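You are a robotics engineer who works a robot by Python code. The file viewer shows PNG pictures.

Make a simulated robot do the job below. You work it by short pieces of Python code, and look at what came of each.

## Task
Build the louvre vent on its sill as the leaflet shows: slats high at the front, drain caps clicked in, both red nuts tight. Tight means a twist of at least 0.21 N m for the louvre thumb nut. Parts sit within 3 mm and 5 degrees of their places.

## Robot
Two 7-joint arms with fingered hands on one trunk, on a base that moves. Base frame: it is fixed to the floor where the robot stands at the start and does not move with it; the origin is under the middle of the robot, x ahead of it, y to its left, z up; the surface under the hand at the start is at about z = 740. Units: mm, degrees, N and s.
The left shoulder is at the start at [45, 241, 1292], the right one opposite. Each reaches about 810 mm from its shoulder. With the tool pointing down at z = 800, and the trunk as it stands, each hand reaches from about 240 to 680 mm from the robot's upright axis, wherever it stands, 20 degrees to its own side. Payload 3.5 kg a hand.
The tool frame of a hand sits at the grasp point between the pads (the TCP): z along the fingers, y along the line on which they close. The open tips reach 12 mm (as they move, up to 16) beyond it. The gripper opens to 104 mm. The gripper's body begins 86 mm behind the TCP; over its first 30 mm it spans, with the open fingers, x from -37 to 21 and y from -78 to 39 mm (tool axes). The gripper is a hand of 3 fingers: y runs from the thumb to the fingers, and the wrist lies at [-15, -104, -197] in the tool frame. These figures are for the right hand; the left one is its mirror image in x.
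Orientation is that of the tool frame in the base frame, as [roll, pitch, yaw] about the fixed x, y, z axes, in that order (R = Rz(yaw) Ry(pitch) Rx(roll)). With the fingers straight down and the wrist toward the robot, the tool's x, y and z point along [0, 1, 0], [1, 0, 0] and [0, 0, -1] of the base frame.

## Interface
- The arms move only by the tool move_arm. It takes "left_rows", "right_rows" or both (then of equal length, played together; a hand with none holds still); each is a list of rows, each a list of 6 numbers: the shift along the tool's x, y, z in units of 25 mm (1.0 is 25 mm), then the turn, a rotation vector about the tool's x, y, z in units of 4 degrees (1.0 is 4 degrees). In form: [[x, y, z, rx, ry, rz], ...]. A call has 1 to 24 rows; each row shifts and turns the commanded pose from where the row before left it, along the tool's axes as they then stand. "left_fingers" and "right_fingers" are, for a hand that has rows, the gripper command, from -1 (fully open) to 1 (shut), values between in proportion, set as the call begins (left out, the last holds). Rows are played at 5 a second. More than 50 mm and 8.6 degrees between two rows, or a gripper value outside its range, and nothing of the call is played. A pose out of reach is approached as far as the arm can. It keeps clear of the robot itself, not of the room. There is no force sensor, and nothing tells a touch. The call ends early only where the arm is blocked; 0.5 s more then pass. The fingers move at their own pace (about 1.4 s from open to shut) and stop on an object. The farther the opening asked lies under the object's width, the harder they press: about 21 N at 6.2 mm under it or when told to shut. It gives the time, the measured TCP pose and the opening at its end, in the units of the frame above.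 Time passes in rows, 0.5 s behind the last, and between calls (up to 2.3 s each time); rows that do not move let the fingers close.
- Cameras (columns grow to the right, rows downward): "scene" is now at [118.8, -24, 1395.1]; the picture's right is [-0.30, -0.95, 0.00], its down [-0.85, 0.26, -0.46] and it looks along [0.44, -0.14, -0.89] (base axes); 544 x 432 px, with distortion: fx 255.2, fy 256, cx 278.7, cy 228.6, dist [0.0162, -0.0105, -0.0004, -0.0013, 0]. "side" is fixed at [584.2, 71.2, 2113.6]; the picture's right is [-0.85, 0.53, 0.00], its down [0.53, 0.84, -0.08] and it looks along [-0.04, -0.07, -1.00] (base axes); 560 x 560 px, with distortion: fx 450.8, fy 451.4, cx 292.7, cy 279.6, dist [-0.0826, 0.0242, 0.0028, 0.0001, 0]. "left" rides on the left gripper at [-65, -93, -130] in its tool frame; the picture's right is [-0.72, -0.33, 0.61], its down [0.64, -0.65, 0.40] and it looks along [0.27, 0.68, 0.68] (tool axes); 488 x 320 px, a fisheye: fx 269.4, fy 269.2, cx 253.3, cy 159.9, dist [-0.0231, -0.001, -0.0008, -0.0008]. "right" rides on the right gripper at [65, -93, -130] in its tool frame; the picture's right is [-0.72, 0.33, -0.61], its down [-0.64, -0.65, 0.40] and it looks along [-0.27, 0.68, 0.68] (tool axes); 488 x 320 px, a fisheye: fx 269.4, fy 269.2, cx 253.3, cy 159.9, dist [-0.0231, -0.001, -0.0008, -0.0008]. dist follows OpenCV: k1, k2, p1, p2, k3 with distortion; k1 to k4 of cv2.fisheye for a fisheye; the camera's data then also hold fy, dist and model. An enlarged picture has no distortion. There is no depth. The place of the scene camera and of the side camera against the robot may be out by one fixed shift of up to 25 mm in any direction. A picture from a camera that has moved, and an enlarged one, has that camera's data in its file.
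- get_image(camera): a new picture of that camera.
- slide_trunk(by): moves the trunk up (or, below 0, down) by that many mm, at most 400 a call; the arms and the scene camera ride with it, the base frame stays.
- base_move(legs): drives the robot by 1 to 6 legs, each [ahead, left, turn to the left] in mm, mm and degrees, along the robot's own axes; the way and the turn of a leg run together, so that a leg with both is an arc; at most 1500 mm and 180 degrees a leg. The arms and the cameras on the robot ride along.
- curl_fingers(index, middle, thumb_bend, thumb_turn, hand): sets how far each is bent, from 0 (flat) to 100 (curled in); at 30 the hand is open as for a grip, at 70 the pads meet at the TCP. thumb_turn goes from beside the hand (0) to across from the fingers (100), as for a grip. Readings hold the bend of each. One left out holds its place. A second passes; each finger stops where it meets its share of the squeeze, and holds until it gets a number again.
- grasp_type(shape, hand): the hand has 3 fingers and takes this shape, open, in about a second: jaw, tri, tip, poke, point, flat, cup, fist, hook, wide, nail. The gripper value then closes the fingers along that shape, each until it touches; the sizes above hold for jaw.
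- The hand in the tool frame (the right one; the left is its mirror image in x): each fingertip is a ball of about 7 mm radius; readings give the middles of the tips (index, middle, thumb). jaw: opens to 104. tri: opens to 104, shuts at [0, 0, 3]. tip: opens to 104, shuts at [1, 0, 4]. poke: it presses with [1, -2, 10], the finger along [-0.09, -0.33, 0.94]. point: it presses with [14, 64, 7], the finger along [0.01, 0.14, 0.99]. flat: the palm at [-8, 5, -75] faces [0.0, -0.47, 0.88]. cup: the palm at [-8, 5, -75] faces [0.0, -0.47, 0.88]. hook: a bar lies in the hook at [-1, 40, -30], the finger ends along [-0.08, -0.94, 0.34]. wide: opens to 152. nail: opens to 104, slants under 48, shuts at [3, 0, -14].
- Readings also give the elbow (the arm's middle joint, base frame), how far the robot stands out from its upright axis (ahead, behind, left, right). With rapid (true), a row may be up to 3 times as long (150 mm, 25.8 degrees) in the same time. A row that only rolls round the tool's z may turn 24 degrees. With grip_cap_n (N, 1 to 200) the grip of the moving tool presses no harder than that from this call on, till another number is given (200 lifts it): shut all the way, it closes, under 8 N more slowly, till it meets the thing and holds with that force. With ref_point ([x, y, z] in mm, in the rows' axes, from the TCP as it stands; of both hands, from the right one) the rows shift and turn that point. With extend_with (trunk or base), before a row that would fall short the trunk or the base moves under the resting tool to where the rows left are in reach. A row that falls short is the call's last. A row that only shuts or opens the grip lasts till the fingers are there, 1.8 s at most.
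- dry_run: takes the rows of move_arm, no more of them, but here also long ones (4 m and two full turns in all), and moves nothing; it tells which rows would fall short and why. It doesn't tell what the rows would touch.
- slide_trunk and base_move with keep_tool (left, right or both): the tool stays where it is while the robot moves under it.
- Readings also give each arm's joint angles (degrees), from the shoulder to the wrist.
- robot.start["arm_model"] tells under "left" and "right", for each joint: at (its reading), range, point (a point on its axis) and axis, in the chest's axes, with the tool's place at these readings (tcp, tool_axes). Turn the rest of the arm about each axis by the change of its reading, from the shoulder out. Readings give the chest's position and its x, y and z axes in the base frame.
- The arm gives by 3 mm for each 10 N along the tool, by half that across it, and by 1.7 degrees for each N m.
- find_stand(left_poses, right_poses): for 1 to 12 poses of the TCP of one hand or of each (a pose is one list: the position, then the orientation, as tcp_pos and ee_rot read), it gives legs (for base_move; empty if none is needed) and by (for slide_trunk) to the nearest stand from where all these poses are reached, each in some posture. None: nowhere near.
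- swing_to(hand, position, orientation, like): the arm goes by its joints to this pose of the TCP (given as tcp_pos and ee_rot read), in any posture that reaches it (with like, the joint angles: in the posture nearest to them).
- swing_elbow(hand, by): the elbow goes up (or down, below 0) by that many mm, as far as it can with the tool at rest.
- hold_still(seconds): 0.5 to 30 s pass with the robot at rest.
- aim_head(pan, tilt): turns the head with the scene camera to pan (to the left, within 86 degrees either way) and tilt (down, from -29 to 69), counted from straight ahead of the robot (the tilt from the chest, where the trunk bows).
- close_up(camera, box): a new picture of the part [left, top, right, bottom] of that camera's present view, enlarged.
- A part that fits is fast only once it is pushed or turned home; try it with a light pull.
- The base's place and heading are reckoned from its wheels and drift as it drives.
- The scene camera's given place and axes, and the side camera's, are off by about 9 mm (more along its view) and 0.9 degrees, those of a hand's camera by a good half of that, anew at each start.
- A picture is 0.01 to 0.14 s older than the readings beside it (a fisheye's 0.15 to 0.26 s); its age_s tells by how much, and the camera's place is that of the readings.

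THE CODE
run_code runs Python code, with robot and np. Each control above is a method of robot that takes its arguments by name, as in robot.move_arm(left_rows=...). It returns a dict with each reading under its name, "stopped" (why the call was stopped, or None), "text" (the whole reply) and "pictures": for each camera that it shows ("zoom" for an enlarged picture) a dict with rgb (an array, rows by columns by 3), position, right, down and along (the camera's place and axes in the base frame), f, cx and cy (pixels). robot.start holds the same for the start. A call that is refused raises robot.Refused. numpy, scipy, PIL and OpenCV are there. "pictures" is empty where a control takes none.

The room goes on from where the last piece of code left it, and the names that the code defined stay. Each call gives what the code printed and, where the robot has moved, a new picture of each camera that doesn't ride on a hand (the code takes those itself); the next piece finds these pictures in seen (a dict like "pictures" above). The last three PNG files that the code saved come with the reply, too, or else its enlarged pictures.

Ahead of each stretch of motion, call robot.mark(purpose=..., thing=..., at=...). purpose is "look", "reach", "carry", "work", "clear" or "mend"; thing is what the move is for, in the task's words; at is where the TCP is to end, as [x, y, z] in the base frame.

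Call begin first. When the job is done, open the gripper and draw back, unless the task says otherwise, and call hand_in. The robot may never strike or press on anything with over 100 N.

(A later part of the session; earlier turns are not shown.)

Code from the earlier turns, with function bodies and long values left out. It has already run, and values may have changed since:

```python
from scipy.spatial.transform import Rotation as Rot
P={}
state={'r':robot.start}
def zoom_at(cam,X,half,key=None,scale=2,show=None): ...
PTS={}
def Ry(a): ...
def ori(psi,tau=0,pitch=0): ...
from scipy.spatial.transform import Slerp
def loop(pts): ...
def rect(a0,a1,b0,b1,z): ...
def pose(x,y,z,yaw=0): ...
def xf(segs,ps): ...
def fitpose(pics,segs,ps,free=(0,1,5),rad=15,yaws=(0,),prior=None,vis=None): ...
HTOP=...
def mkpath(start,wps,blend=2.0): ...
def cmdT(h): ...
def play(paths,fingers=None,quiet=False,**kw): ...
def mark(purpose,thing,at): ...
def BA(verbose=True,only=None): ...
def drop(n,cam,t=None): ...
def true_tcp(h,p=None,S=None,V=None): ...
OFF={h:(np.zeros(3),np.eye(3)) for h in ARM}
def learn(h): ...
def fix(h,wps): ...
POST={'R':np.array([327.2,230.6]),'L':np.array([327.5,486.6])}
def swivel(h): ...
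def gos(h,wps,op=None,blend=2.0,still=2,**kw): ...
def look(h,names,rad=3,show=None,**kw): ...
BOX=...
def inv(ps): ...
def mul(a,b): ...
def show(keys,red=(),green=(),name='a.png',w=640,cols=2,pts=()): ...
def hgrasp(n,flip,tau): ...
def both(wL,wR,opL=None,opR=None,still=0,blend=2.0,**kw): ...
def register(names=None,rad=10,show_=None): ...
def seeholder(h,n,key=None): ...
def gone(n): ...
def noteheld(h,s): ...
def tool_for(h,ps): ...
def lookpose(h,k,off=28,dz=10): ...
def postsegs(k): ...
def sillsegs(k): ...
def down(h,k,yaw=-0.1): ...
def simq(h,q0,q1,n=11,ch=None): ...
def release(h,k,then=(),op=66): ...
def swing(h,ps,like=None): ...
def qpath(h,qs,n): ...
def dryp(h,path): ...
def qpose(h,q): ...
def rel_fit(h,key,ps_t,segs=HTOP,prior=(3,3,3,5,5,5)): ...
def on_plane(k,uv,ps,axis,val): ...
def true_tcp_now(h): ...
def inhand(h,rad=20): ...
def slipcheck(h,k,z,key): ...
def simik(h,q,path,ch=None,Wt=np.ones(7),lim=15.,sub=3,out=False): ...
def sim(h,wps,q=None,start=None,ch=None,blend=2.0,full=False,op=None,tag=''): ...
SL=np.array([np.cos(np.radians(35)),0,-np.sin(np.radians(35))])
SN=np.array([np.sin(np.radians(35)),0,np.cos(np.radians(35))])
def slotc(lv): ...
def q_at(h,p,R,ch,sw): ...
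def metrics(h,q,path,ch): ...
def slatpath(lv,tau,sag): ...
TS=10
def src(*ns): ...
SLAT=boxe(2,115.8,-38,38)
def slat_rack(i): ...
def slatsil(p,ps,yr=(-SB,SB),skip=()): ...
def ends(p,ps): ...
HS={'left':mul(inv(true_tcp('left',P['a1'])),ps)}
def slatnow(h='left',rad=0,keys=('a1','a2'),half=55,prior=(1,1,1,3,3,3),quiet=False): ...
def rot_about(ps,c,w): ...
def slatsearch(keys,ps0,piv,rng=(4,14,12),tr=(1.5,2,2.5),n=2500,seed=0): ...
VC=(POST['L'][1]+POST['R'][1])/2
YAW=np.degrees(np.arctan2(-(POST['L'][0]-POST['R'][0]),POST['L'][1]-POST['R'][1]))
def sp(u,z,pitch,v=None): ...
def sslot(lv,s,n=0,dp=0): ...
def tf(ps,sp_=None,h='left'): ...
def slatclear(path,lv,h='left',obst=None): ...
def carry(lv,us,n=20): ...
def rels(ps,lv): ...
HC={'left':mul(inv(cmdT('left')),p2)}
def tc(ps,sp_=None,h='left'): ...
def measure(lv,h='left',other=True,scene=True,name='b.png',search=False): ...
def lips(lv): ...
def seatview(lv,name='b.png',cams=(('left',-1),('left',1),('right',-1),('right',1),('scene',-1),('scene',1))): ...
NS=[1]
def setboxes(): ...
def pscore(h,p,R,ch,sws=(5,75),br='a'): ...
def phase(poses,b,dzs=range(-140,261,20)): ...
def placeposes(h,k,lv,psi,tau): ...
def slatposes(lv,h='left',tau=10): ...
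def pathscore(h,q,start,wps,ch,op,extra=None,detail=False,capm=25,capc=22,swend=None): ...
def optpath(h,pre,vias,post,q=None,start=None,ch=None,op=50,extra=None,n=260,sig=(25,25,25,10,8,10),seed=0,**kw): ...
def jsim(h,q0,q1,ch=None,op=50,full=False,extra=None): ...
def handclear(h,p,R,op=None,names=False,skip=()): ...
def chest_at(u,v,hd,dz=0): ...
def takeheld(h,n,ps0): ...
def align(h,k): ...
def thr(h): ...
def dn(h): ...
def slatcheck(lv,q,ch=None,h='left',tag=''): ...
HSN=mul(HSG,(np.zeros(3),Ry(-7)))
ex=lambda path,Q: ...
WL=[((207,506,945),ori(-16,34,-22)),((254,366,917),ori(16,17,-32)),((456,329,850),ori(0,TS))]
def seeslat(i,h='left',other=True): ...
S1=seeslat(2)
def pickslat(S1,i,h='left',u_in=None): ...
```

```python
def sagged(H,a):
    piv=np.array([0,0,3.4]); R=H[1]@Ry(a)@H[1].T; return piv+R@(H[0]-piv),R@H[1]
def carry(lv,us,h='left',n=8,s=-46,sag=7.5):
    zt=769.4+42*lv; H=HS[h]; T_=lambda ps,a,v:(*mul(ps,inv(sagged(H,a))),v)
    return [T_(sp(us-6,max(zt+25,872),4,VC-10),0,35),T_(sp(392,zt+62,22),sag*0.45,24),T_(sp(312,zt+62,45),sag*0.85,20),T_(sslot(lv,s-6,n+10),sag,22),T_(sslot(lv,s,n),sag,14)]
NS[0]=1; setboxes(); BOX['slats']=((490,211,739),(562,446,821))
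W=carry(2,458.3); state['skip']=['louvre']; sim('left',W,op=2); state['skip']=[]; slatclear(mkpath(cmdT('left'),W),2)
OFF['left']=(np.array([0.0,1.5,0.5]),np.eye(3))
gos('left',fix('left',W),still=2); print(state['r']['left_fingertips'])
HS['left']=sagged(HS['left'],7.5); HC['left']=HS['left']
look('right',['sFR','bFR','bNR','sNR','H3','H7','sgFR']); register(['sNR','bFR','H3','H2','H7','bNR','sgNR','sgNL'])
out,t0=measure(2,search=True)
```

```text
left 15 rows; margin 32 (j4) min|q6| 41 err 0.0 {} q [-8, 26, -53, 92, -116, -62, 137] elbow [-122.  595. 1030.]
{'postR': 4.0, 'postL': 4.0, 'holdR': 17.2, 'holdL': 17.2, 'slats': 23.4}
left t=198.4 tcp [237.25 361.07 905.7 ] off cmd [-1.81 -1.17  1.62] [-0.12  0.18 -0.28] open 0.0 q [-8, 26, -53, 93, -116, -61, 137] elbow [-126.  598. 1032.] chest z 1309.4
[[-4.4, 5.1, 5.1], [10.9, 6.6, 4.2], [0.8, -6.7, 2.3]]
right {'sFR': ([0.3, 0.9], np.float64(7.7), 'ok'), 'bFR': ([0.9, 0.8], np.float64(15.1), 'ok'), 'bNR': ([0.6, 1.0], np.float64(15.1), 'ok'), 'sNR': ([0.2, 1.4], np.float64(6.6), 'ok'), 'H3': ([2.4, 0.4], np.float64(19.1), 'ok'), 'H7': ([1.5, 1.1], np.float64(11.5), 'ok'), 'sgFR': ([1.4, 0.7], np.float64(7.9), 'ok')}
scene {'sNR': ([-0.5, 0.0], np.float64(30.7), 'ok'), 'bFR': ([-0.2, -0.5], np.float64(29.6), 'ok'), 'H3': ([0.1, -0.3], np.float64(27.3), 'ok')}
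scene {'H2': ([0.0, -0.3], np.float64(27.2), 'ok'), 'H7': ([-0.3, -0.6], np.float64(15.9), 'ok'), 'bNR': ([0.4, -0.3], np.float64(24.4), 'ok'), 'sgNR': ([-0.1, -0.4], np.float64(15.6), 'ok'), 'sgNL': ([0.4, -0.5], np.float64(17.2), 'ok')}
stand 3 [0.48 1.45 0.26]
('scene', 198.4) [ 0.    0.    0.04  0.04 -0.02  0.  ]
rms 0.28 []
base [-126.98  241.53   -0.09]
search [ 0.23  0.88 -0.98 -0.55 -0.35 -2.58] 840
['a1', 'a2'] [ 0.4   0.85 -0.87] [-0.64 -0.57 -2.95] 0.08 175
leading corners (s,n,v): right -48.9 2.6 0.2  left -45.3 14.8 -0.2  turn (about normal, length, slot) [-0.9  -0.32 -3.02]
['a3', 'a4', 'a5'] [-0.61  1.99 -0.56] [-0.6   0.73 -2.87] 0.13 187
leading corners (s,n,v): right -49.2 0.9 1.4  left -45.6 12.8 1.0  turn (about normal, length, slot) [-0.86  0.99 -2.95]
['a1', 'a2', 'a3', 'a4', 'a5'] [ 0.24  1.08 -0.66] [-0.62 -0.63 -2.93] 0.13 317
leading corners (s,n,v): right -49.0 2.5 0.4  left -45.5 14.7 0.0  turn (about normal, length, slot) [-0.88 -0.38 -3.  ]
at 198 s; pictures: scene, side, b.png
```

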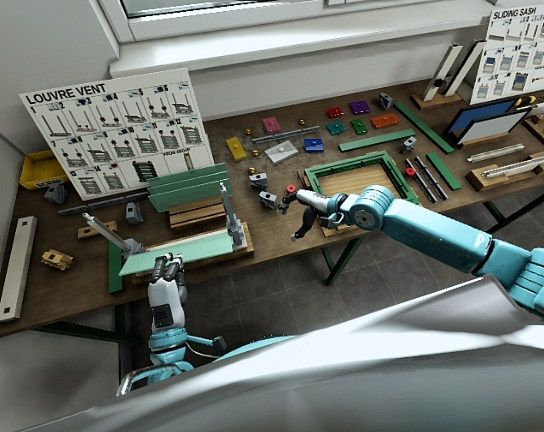

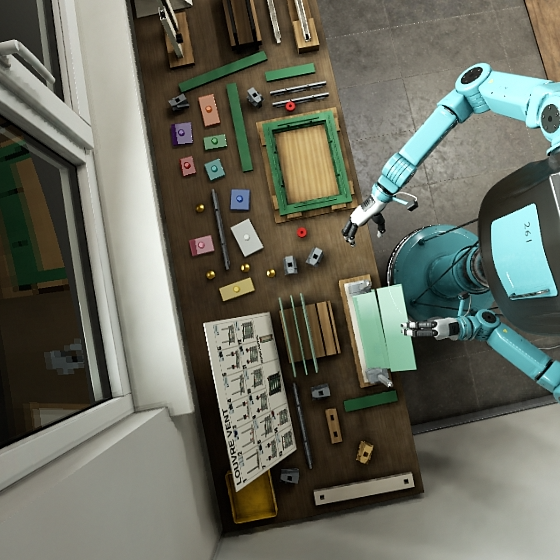

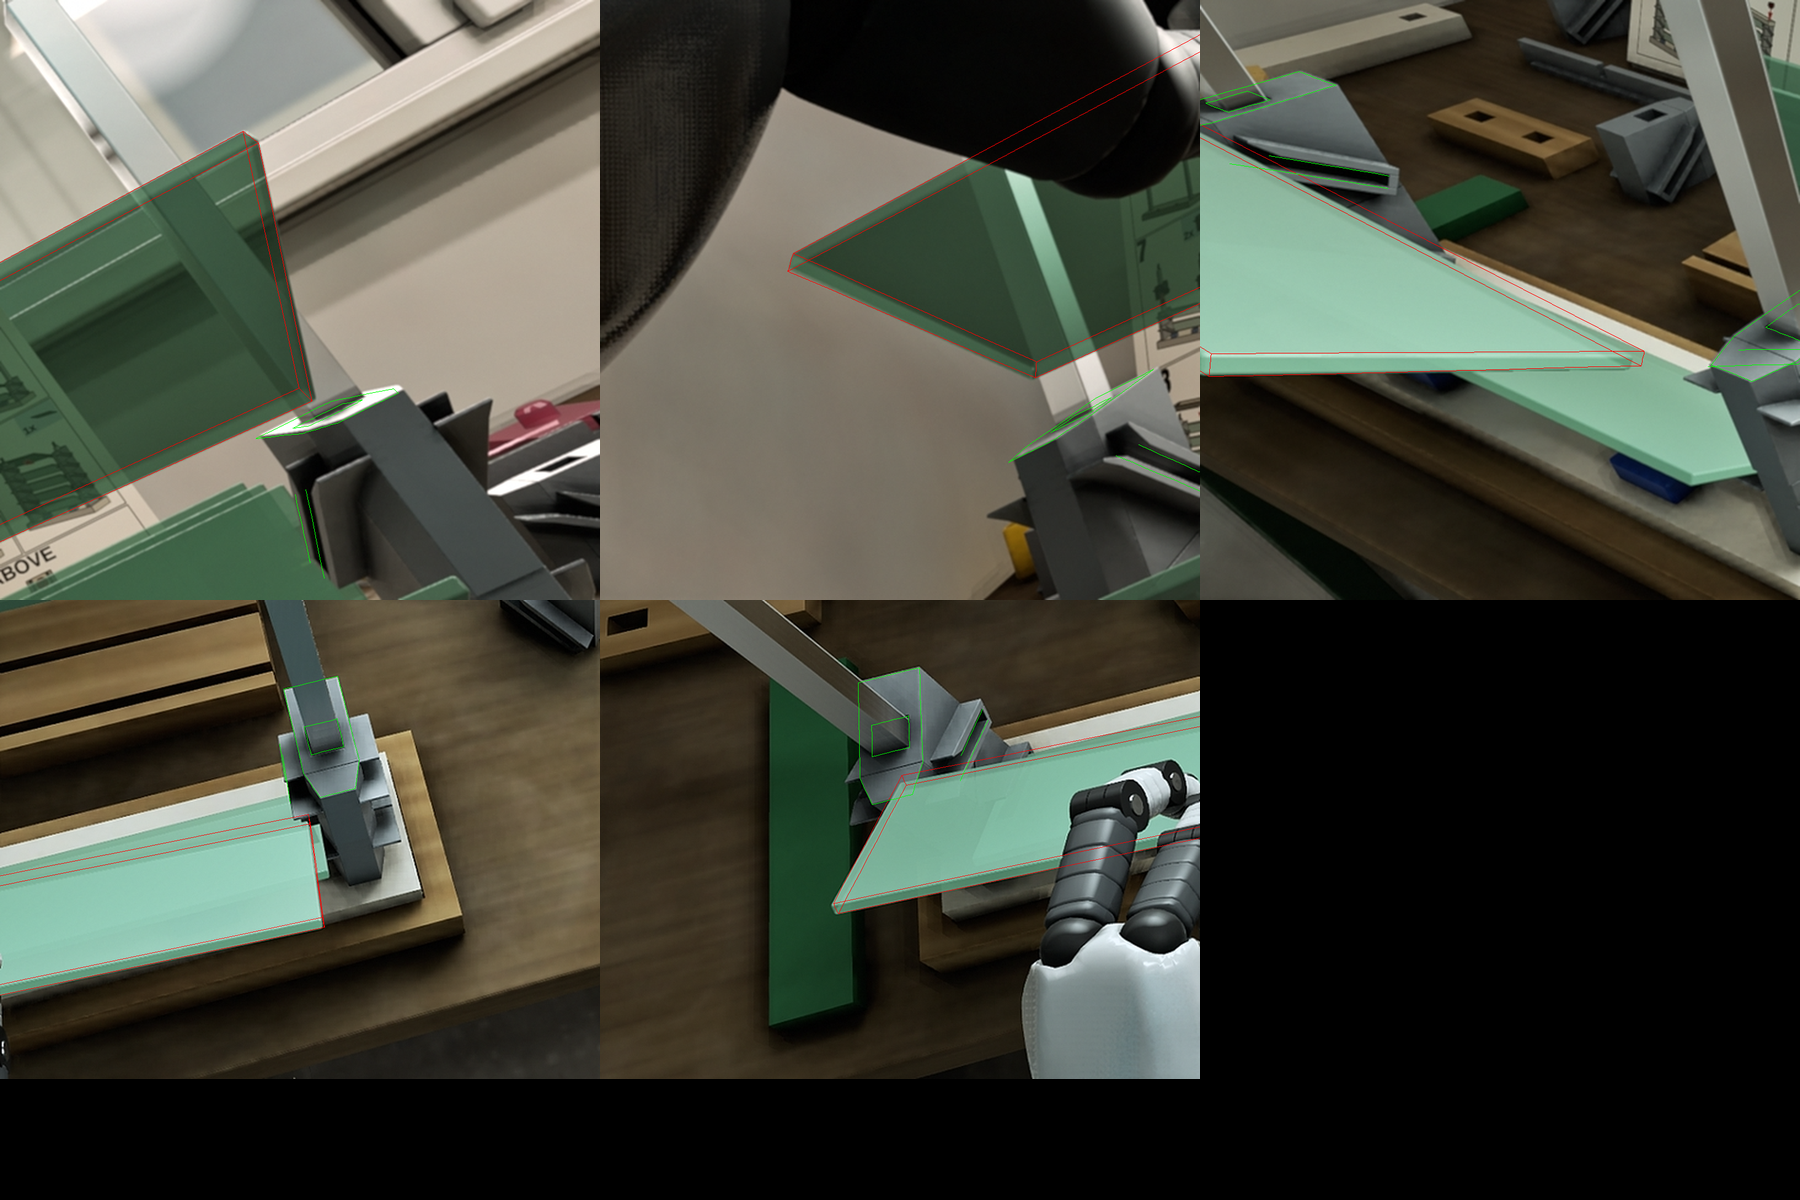

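```python
def avg(a,b): return (a[0]+b[0])/2,Slerp([0,1],Rot.from_matrix([a[1],b[1]]))(0.5).as_matrix()
p2=avg(out[0],out[1]); HC['left']=mul(inv(cmdT('left')),p2); HS['left']=mul(inv(t0),out[0])
gos('left',[tc(sslot(2,-42,3),10),tc(sslot(2,-34,1.0),8)],blend=1.5,still=2)
look('right',['sFR','bFR','bNR','sNR','H3','H7','sgFR']); register(['sNR','bFR','H3','H2','H7','bNR','sgNR','sgNL'])
out,t0=measure(2)
```

```text
left t=199.7 tcp [245.12 360.22 891.6 ] off cmd [-0.55 -0.4   1.05] [-0.17 -0.18 -0.27] open 0.0 q [-6, 23, -53, 87, -117, -64, 141] elbow [-117.  581. 1026.] chest z 1309.4
right {'sFR': ([0.5, 0.9], np.float64(7.4), 'ok'), 'bFR': ([1.0, 0.8], np.float64(14.8), 'ok'), 'bNR': ([0.8, 0.9], np.float64(15.6), 'ok'), 'sNR': ([0.3, 1.3], np.float64(6.5), 'ok'), 'H3': ([2.5, 0.4], np.float64(19.0), 'ok'), 'H7': ([1.5, 0.8], np.float64(12.1), 'ok'), 'sgFR': ([1.2, 0.6], np.float64(7.9), 'ok')}
scene {'sNR': ([-0.4, 0.0], np.float64(31.0), 'ok'), 'bFR': ([-0.1, -0.5], np.float64(29.3), 'ok'), 'H3': ([0.0, -0.5], np.float64(27.6), 'ok')}
scene {'H2': ([0.1, -0.3], np.float64(27.9), 'ok'), 'H7': ([-0.5, -0.5], np.float64(15.8), 'ok'), 'bNR': ([0.4, -0.4], np.float64(23.7), 'ok'), 'sgNR': ([-0.4, -0.5], np.float64(15.9), 'ok'), 'sgNL': ([0.1, -0.5], np.float64(17.5), 'ok')}
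stand 3 [0.46 1.43 0.27]
('scene', 199.7) [ 0.    0.   -0.01  0.03 -0.02  0.  ]
rms 0.28 []
base [-127.    241.5    -0.08]
search [ 0.36 -1.31  0.17  0.96  0.3   0.67] 839
['a1', 'a2'] [-0.17  0.11  0.2 ] [ 0.04 -0.09 -0.03] 0.1 179
leading corners (s,n,v): right -33.7 1.3 0.2  left -33.5 1.6 0.2  turn (about normal, length, slot) [-0.06 -1.08 -0.07]
['a3', 'a4', 'a5'] [-0.12  0.84 -1.83] [1.06 2.08 0.15] 0.19 185
leading corners (s,n,v): right -29.7 0.3 1.6  left -33.5 -0.1 1.6  turn (about normal, length, slot) [0.96 1.09 0.12]
['a1', 'a2', 'a3', 'a4', 'a5'] [ 0.39  0.49 -0.52] [ 0.05  0.2  -0.02] 0.14 328
leading corners (s,n,v): right -33.0 1.7 0.6  left -32.8 1.9 0.6  turn (about normal, length, slot) [-0.06 -0.79 -0.06]
at 200 s; pictures: scene, side, b.png
```

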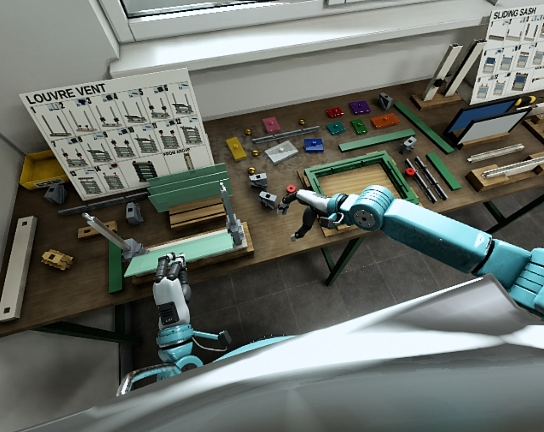

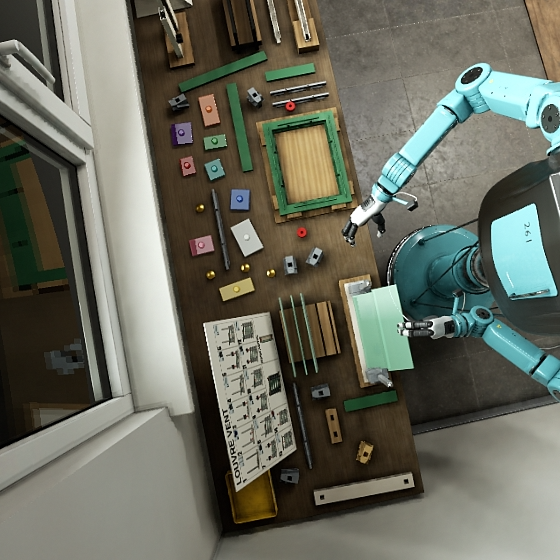

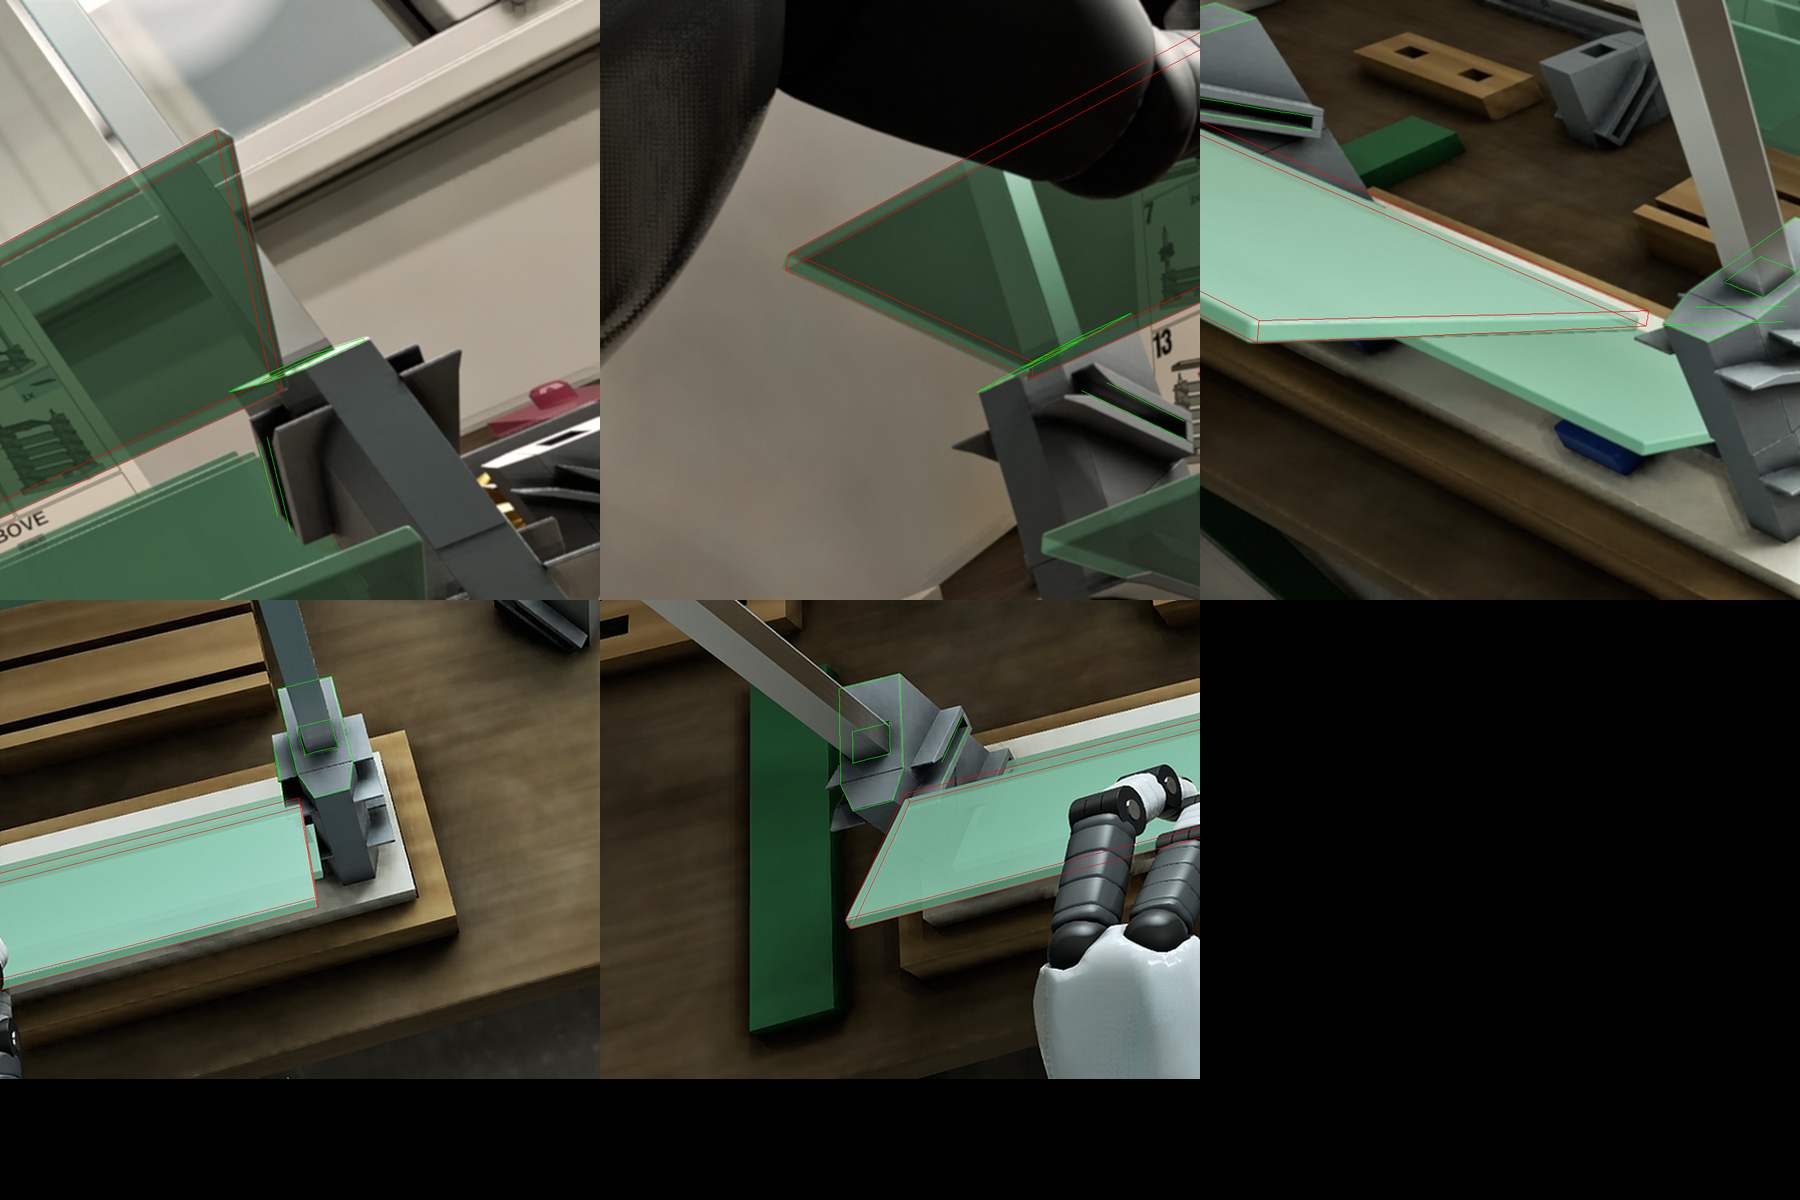

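```python
def insert(lv,p2,h='left'):
    HC[h]=mul(inv(cmdT(h)),p2); mark('work','slat',tc(sslot(lv,24),h=h)[0])
    gos(h,[tc(sslot(lv,-26,0.6),6,h),tc(sslot(lv,-14,0),6,h),tc(sslot(lv,19,0),10,h),tc(sslot(lv,26.5,0),5,h)],blend=1.5,still=1); print(state['r'][h+'_fingertips'])
p2=(out[0][0]-SN*0.5+[0,0.3,0],Ry(0.5)@out[0][1]); p2=rot_about(out[0],out[0][0]+out[0][1]@[0,0,-38],[0,0.8,0]); p2=(p2[0]-SN*0.5+[0,0.3,0],p2[1])
insert(2,p2)
look('right',['sFR','bFR','bNR','sNR','H3','H7','sgFR']); register(['sNR','bFR','H3','H2','H7','bNR','sgNR','sgNL'])
ks=seatview(2)
for kk in (['v0','v1'],['v2','v4','v5']):
    p2,e,c=fitpose(kk,None,sslot(2,25),free=(0,1,2,3,4,5),rad=0,vis=ends,prior=(2,2,2,1,1,1)); print(e,c); rels(p2,2)
```

```text
left t=202.0 tcp [284.48 352.57 865.8 ] off cmd [-10.08  -7.53  10.23] [-0.3  -1.03 -0.65] open 0.3 q [1, 18, -54, 74, -118, -65, 147] elbow [ -78.  556. 1017.] chest z 1308.4
[[-4.2, 8.2, 5.2], [10.0, 10.3, 4.0], [-1.3, -3.4, 1.6]]
right {'sFR': ([4.2, 0.3], np.float64(6.8), 'ok'), 'bFR': ([-1.1, -0.1], np.float64(15.5), 'ok'), 'bNR': ([-0.7, -0.1], np.float64(15.2), 'ok'), 'sNR': ([1.8, 2.2], np.float64(4.8), 'ok'), 'H3': ([-0.8, -0.3], np.float64(19.2), 'ok'), 'H7': ([-2.5, -4.9], np.float64(12.4), 'ok'), 'sgFR': ([-1.7, -4.7], np.float64(8.2), 'ok')}
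scene {'sNR': ([3.1, 0.2], np.float64(20.8), 'ok'), 'bFR': ([-0.2, -0.5], np.float64(29.5), 'ok'), 'H3': ([0.0, -0.3], np.float64(27.4), 'ok')}
scene {'H2': ([-0.4, -0.5], np.float64(28.6), 'ok'), 'H7': ([-2.2, 0.5], np.float64(15.2), 'ok'), 'bNR': ([-1.0, -0.8], np.float64(23.7), 'ok'), 'sgNR': ([-3.0, -0.5], np.float64(15.0), 'ok'), 'sgNL': ([-2.5, -0.5], np.float64(17.2), 'ok')}
stand 3 [-0.12  2.16  0.23]
('scene', 202.0) [-0.    0.   -0.03  0.   -0.05  0.  ]
rms 0.98 [('sNR', ('scene', 202.0), 2.7)]
base [-127.92  242.04   -0.11]
0.1287355459474471 81
leading corners (s,n,v): right 23.5 1.0 -0.1  left 23.4 0.6 -0.1  turn (about normal, length, slot) [ 0.01 -1.72  0.08]
0.2136940010723635 70
leading corners (s,n,v): right 26.4 -1.1 -0.2  left 26.1 -1.9 -0.2  turn (about normal, length, slot) [0.06 2.12 0.19]
at 202 s; pictures: scene, side, b.png
```

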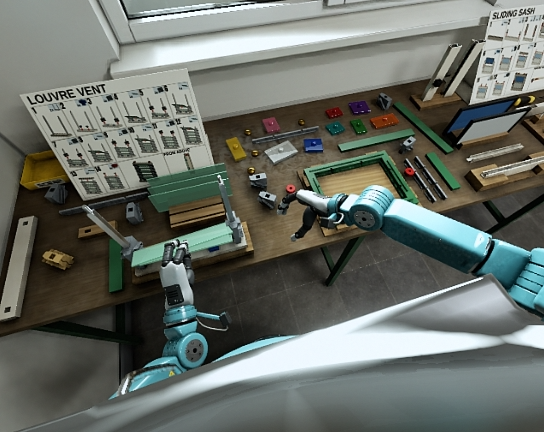

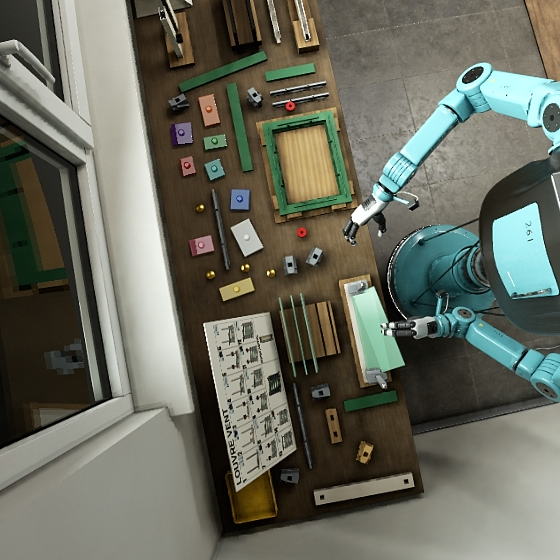

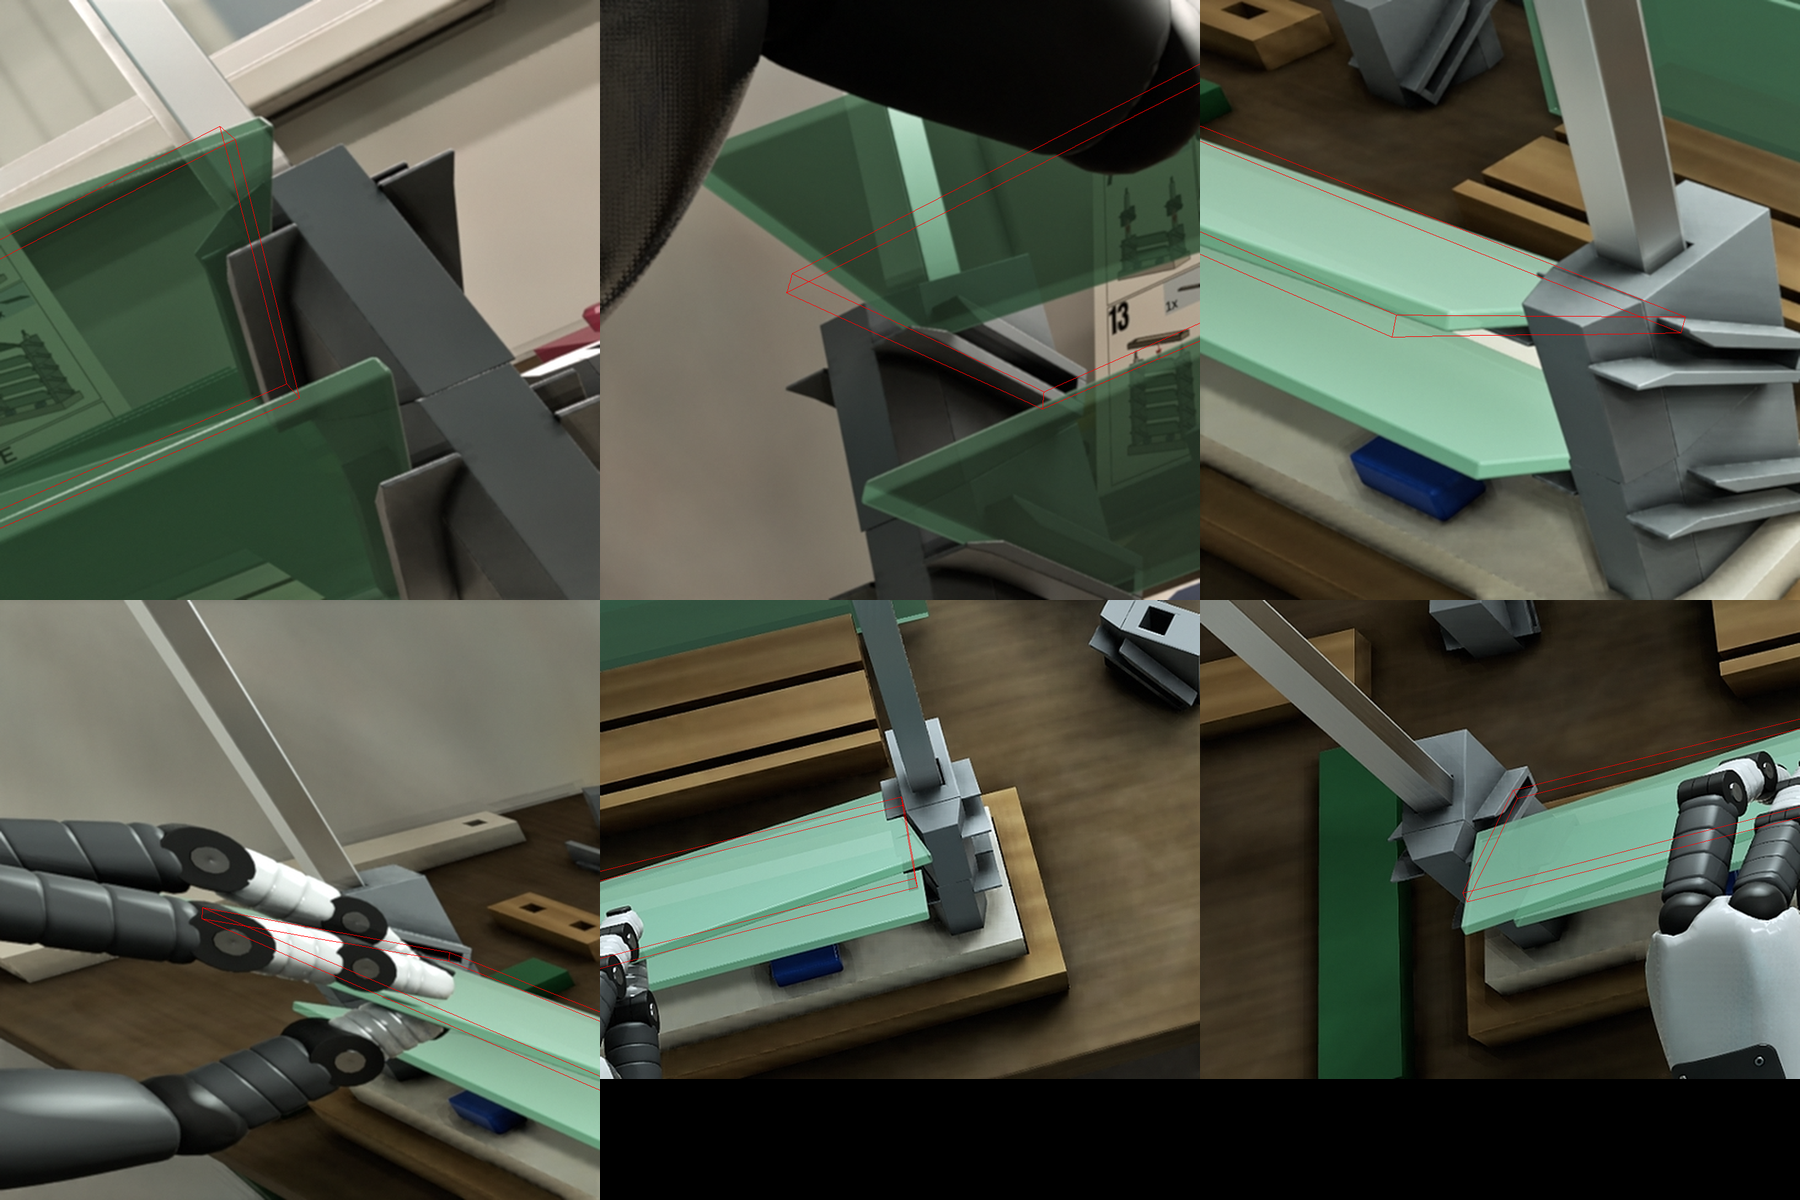

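```python
drop('sNR','scene'); drop('sNR','right'); drop('sFR','right'); register(['bFR','H3','H2','H7','bNR','sgNR','sgNL']); BA(False,only=[('right',state['r']['time_s'])])
zoom_at('left',(310,475,845),41,'j1',2); zoom_at('scene',(310,475,845),46,'j2',2); zoom_at('side',(320,480,850),47,'j3',2); zoom_at('right',(326,230,790),60,'j4',2)
fixed=[s for k in POST for s in xf(HTOP,pose(*POST[k],853.4,YAW))+xf(rect(-6,6,-6,6,-21),pose(*POST[k],1012))]+loop([PTS[n] for n in('sNR','sFR','sFL','sNL')])
show(['j1','j2','j3','j4'],fixed,name='a.png',w=800)
zoom_at('scene',(326,358,880),110,'j5',2); show(['j5'],fixed,name='b.png',w=1088,cols=1)
```

```text
scene {'bFR': ([-0.3, -0.0], np.float64(29.5), 'ok'), 'H3': ([-0.0, 0.0], np.float64(27.5), 'ok'), 'H2': ([-0.2, -0.2], np.float64(29.0), 'ok')}
scene {'H7': ([-0.1, -0.1], np.float64(15.2), 'ok'), 'bNR': ([0.2, 0.0], np.float64(23.9), 'ok'), 'sgNR': ([0.0, 0.1], np.float64(13.4), 'ok'), 'sgNL': ([0.4, 0.2], np.float64(16.8), 'ok')}
stand 3 [0.33 2.16 0.23]
('scene', 202.0) [ 0.    0.   -0.03  0.   -0.03  0.  ]
rms 0.18 []
base [-127.5   242.19   -0.11]
at 202 s; pictures: a.png, b.png
```

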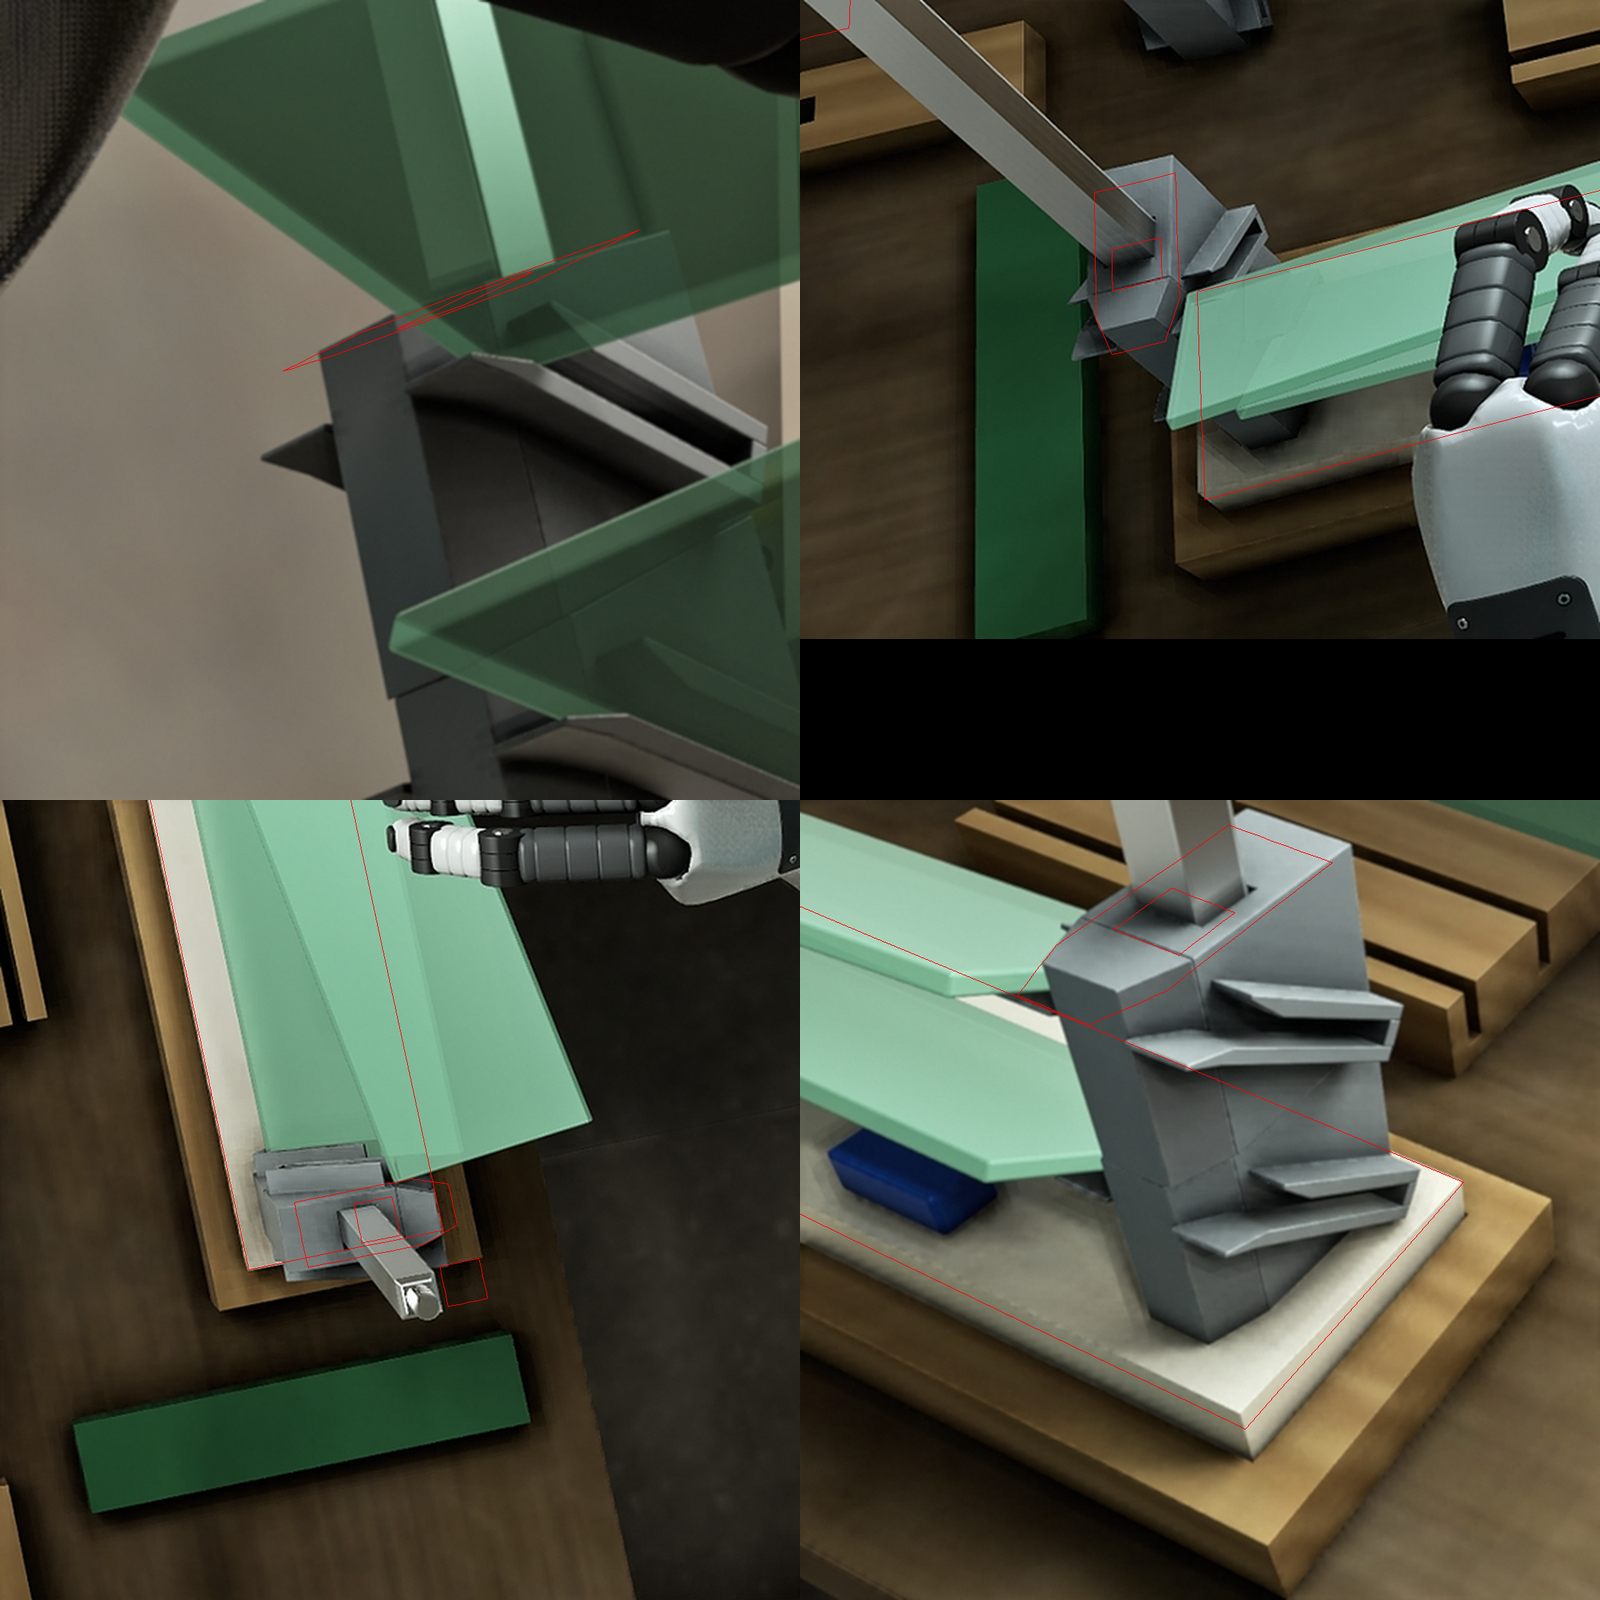

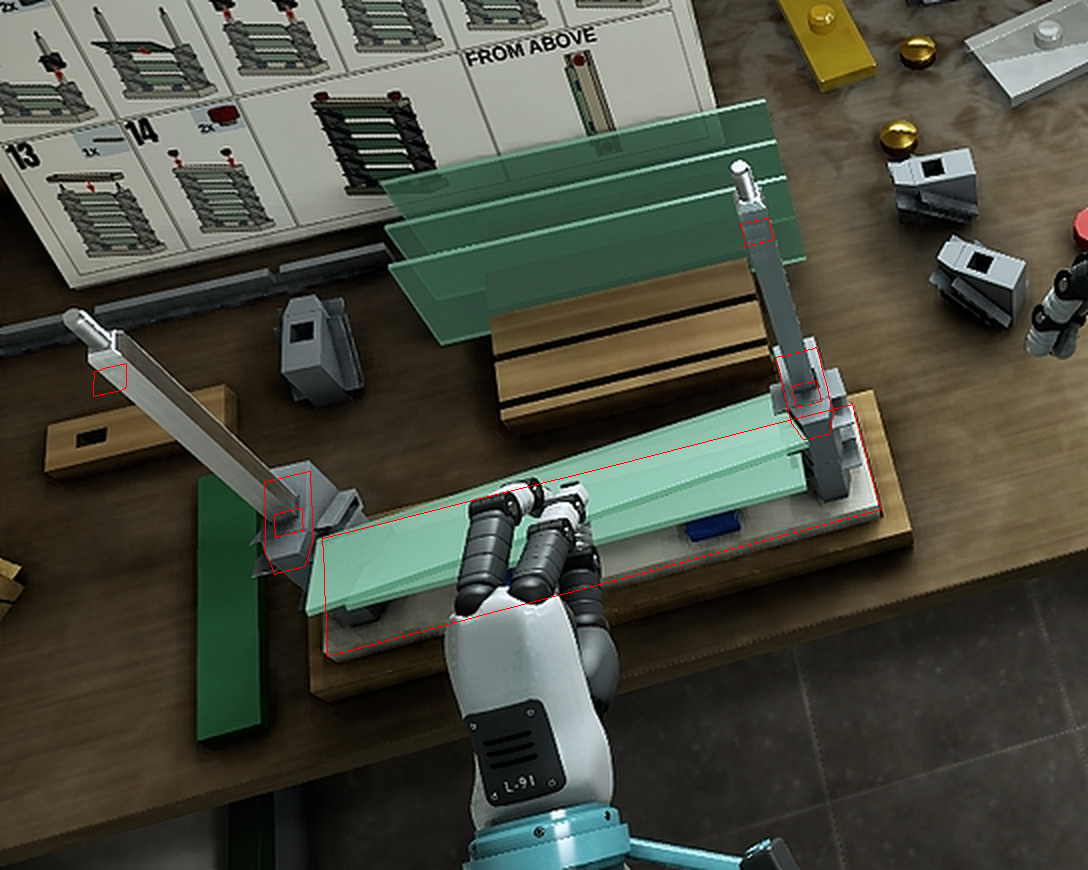

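```python
t0=true_tcp('left'); ps0=mul(t0,HS['left']); piv=t0[0]+t0[1]@[0,0,3.4]
ps1=rot_about(ps0,piv,ps0[1]@[10,0,0])
for k,y in zip(('a1','a2'),(-112,112)): zoom_at('left',ps1[0]+ps1[1]@[0,y,0],65,k,2)
zoom_at('side',ps1[0]+ps1[1]@[0,60,0],60,'a3',2); zoom_at('scene',ps1[0]+ps1[1]@[0,-112,-10],46,'a4',2); zoom_at('scene',ps1[0]+ps1[1]@[0,112,-10],46,'a5',2)
ps=slatsearch(['a1','a2','a3','a4','a5'],ps1,piv,rng=(4,8,5),tr=(4,8,10),n=4000)
ps,e,c=fitpose(['a1','a2','a3','a4','a5'],None,ps,free=(0,1,2,3,4,5),rad=0,vis=ends,prior=(2,2,2,3,3,3)); rels(ps,2); print(e,c,'pinch in slat frame',ps[1].T@(piv-ps[0]),'before',ps0[1].T@(piv-ps0[0]))
show(['a1','a2','a3','a4','a5'],xf(SLAT,ps),name='b.png',w=600,cols=3)
```

```text
search [ 2.08 -0.24  2.47  1.77  2.44 -0.5 ] 2165
leading corners (s,n,v): right 32.1 1.5 8.1  left -14.0 3.8 3.7  turn (about normal, length, slot) [11.47  1.76 -0.4 ]
0.34203924058845214 240 pinch in slat frame [-1.78  0.42 23.23] before [ 0.39  0.19 26.41]
at 202 s; pictures: b.png
```

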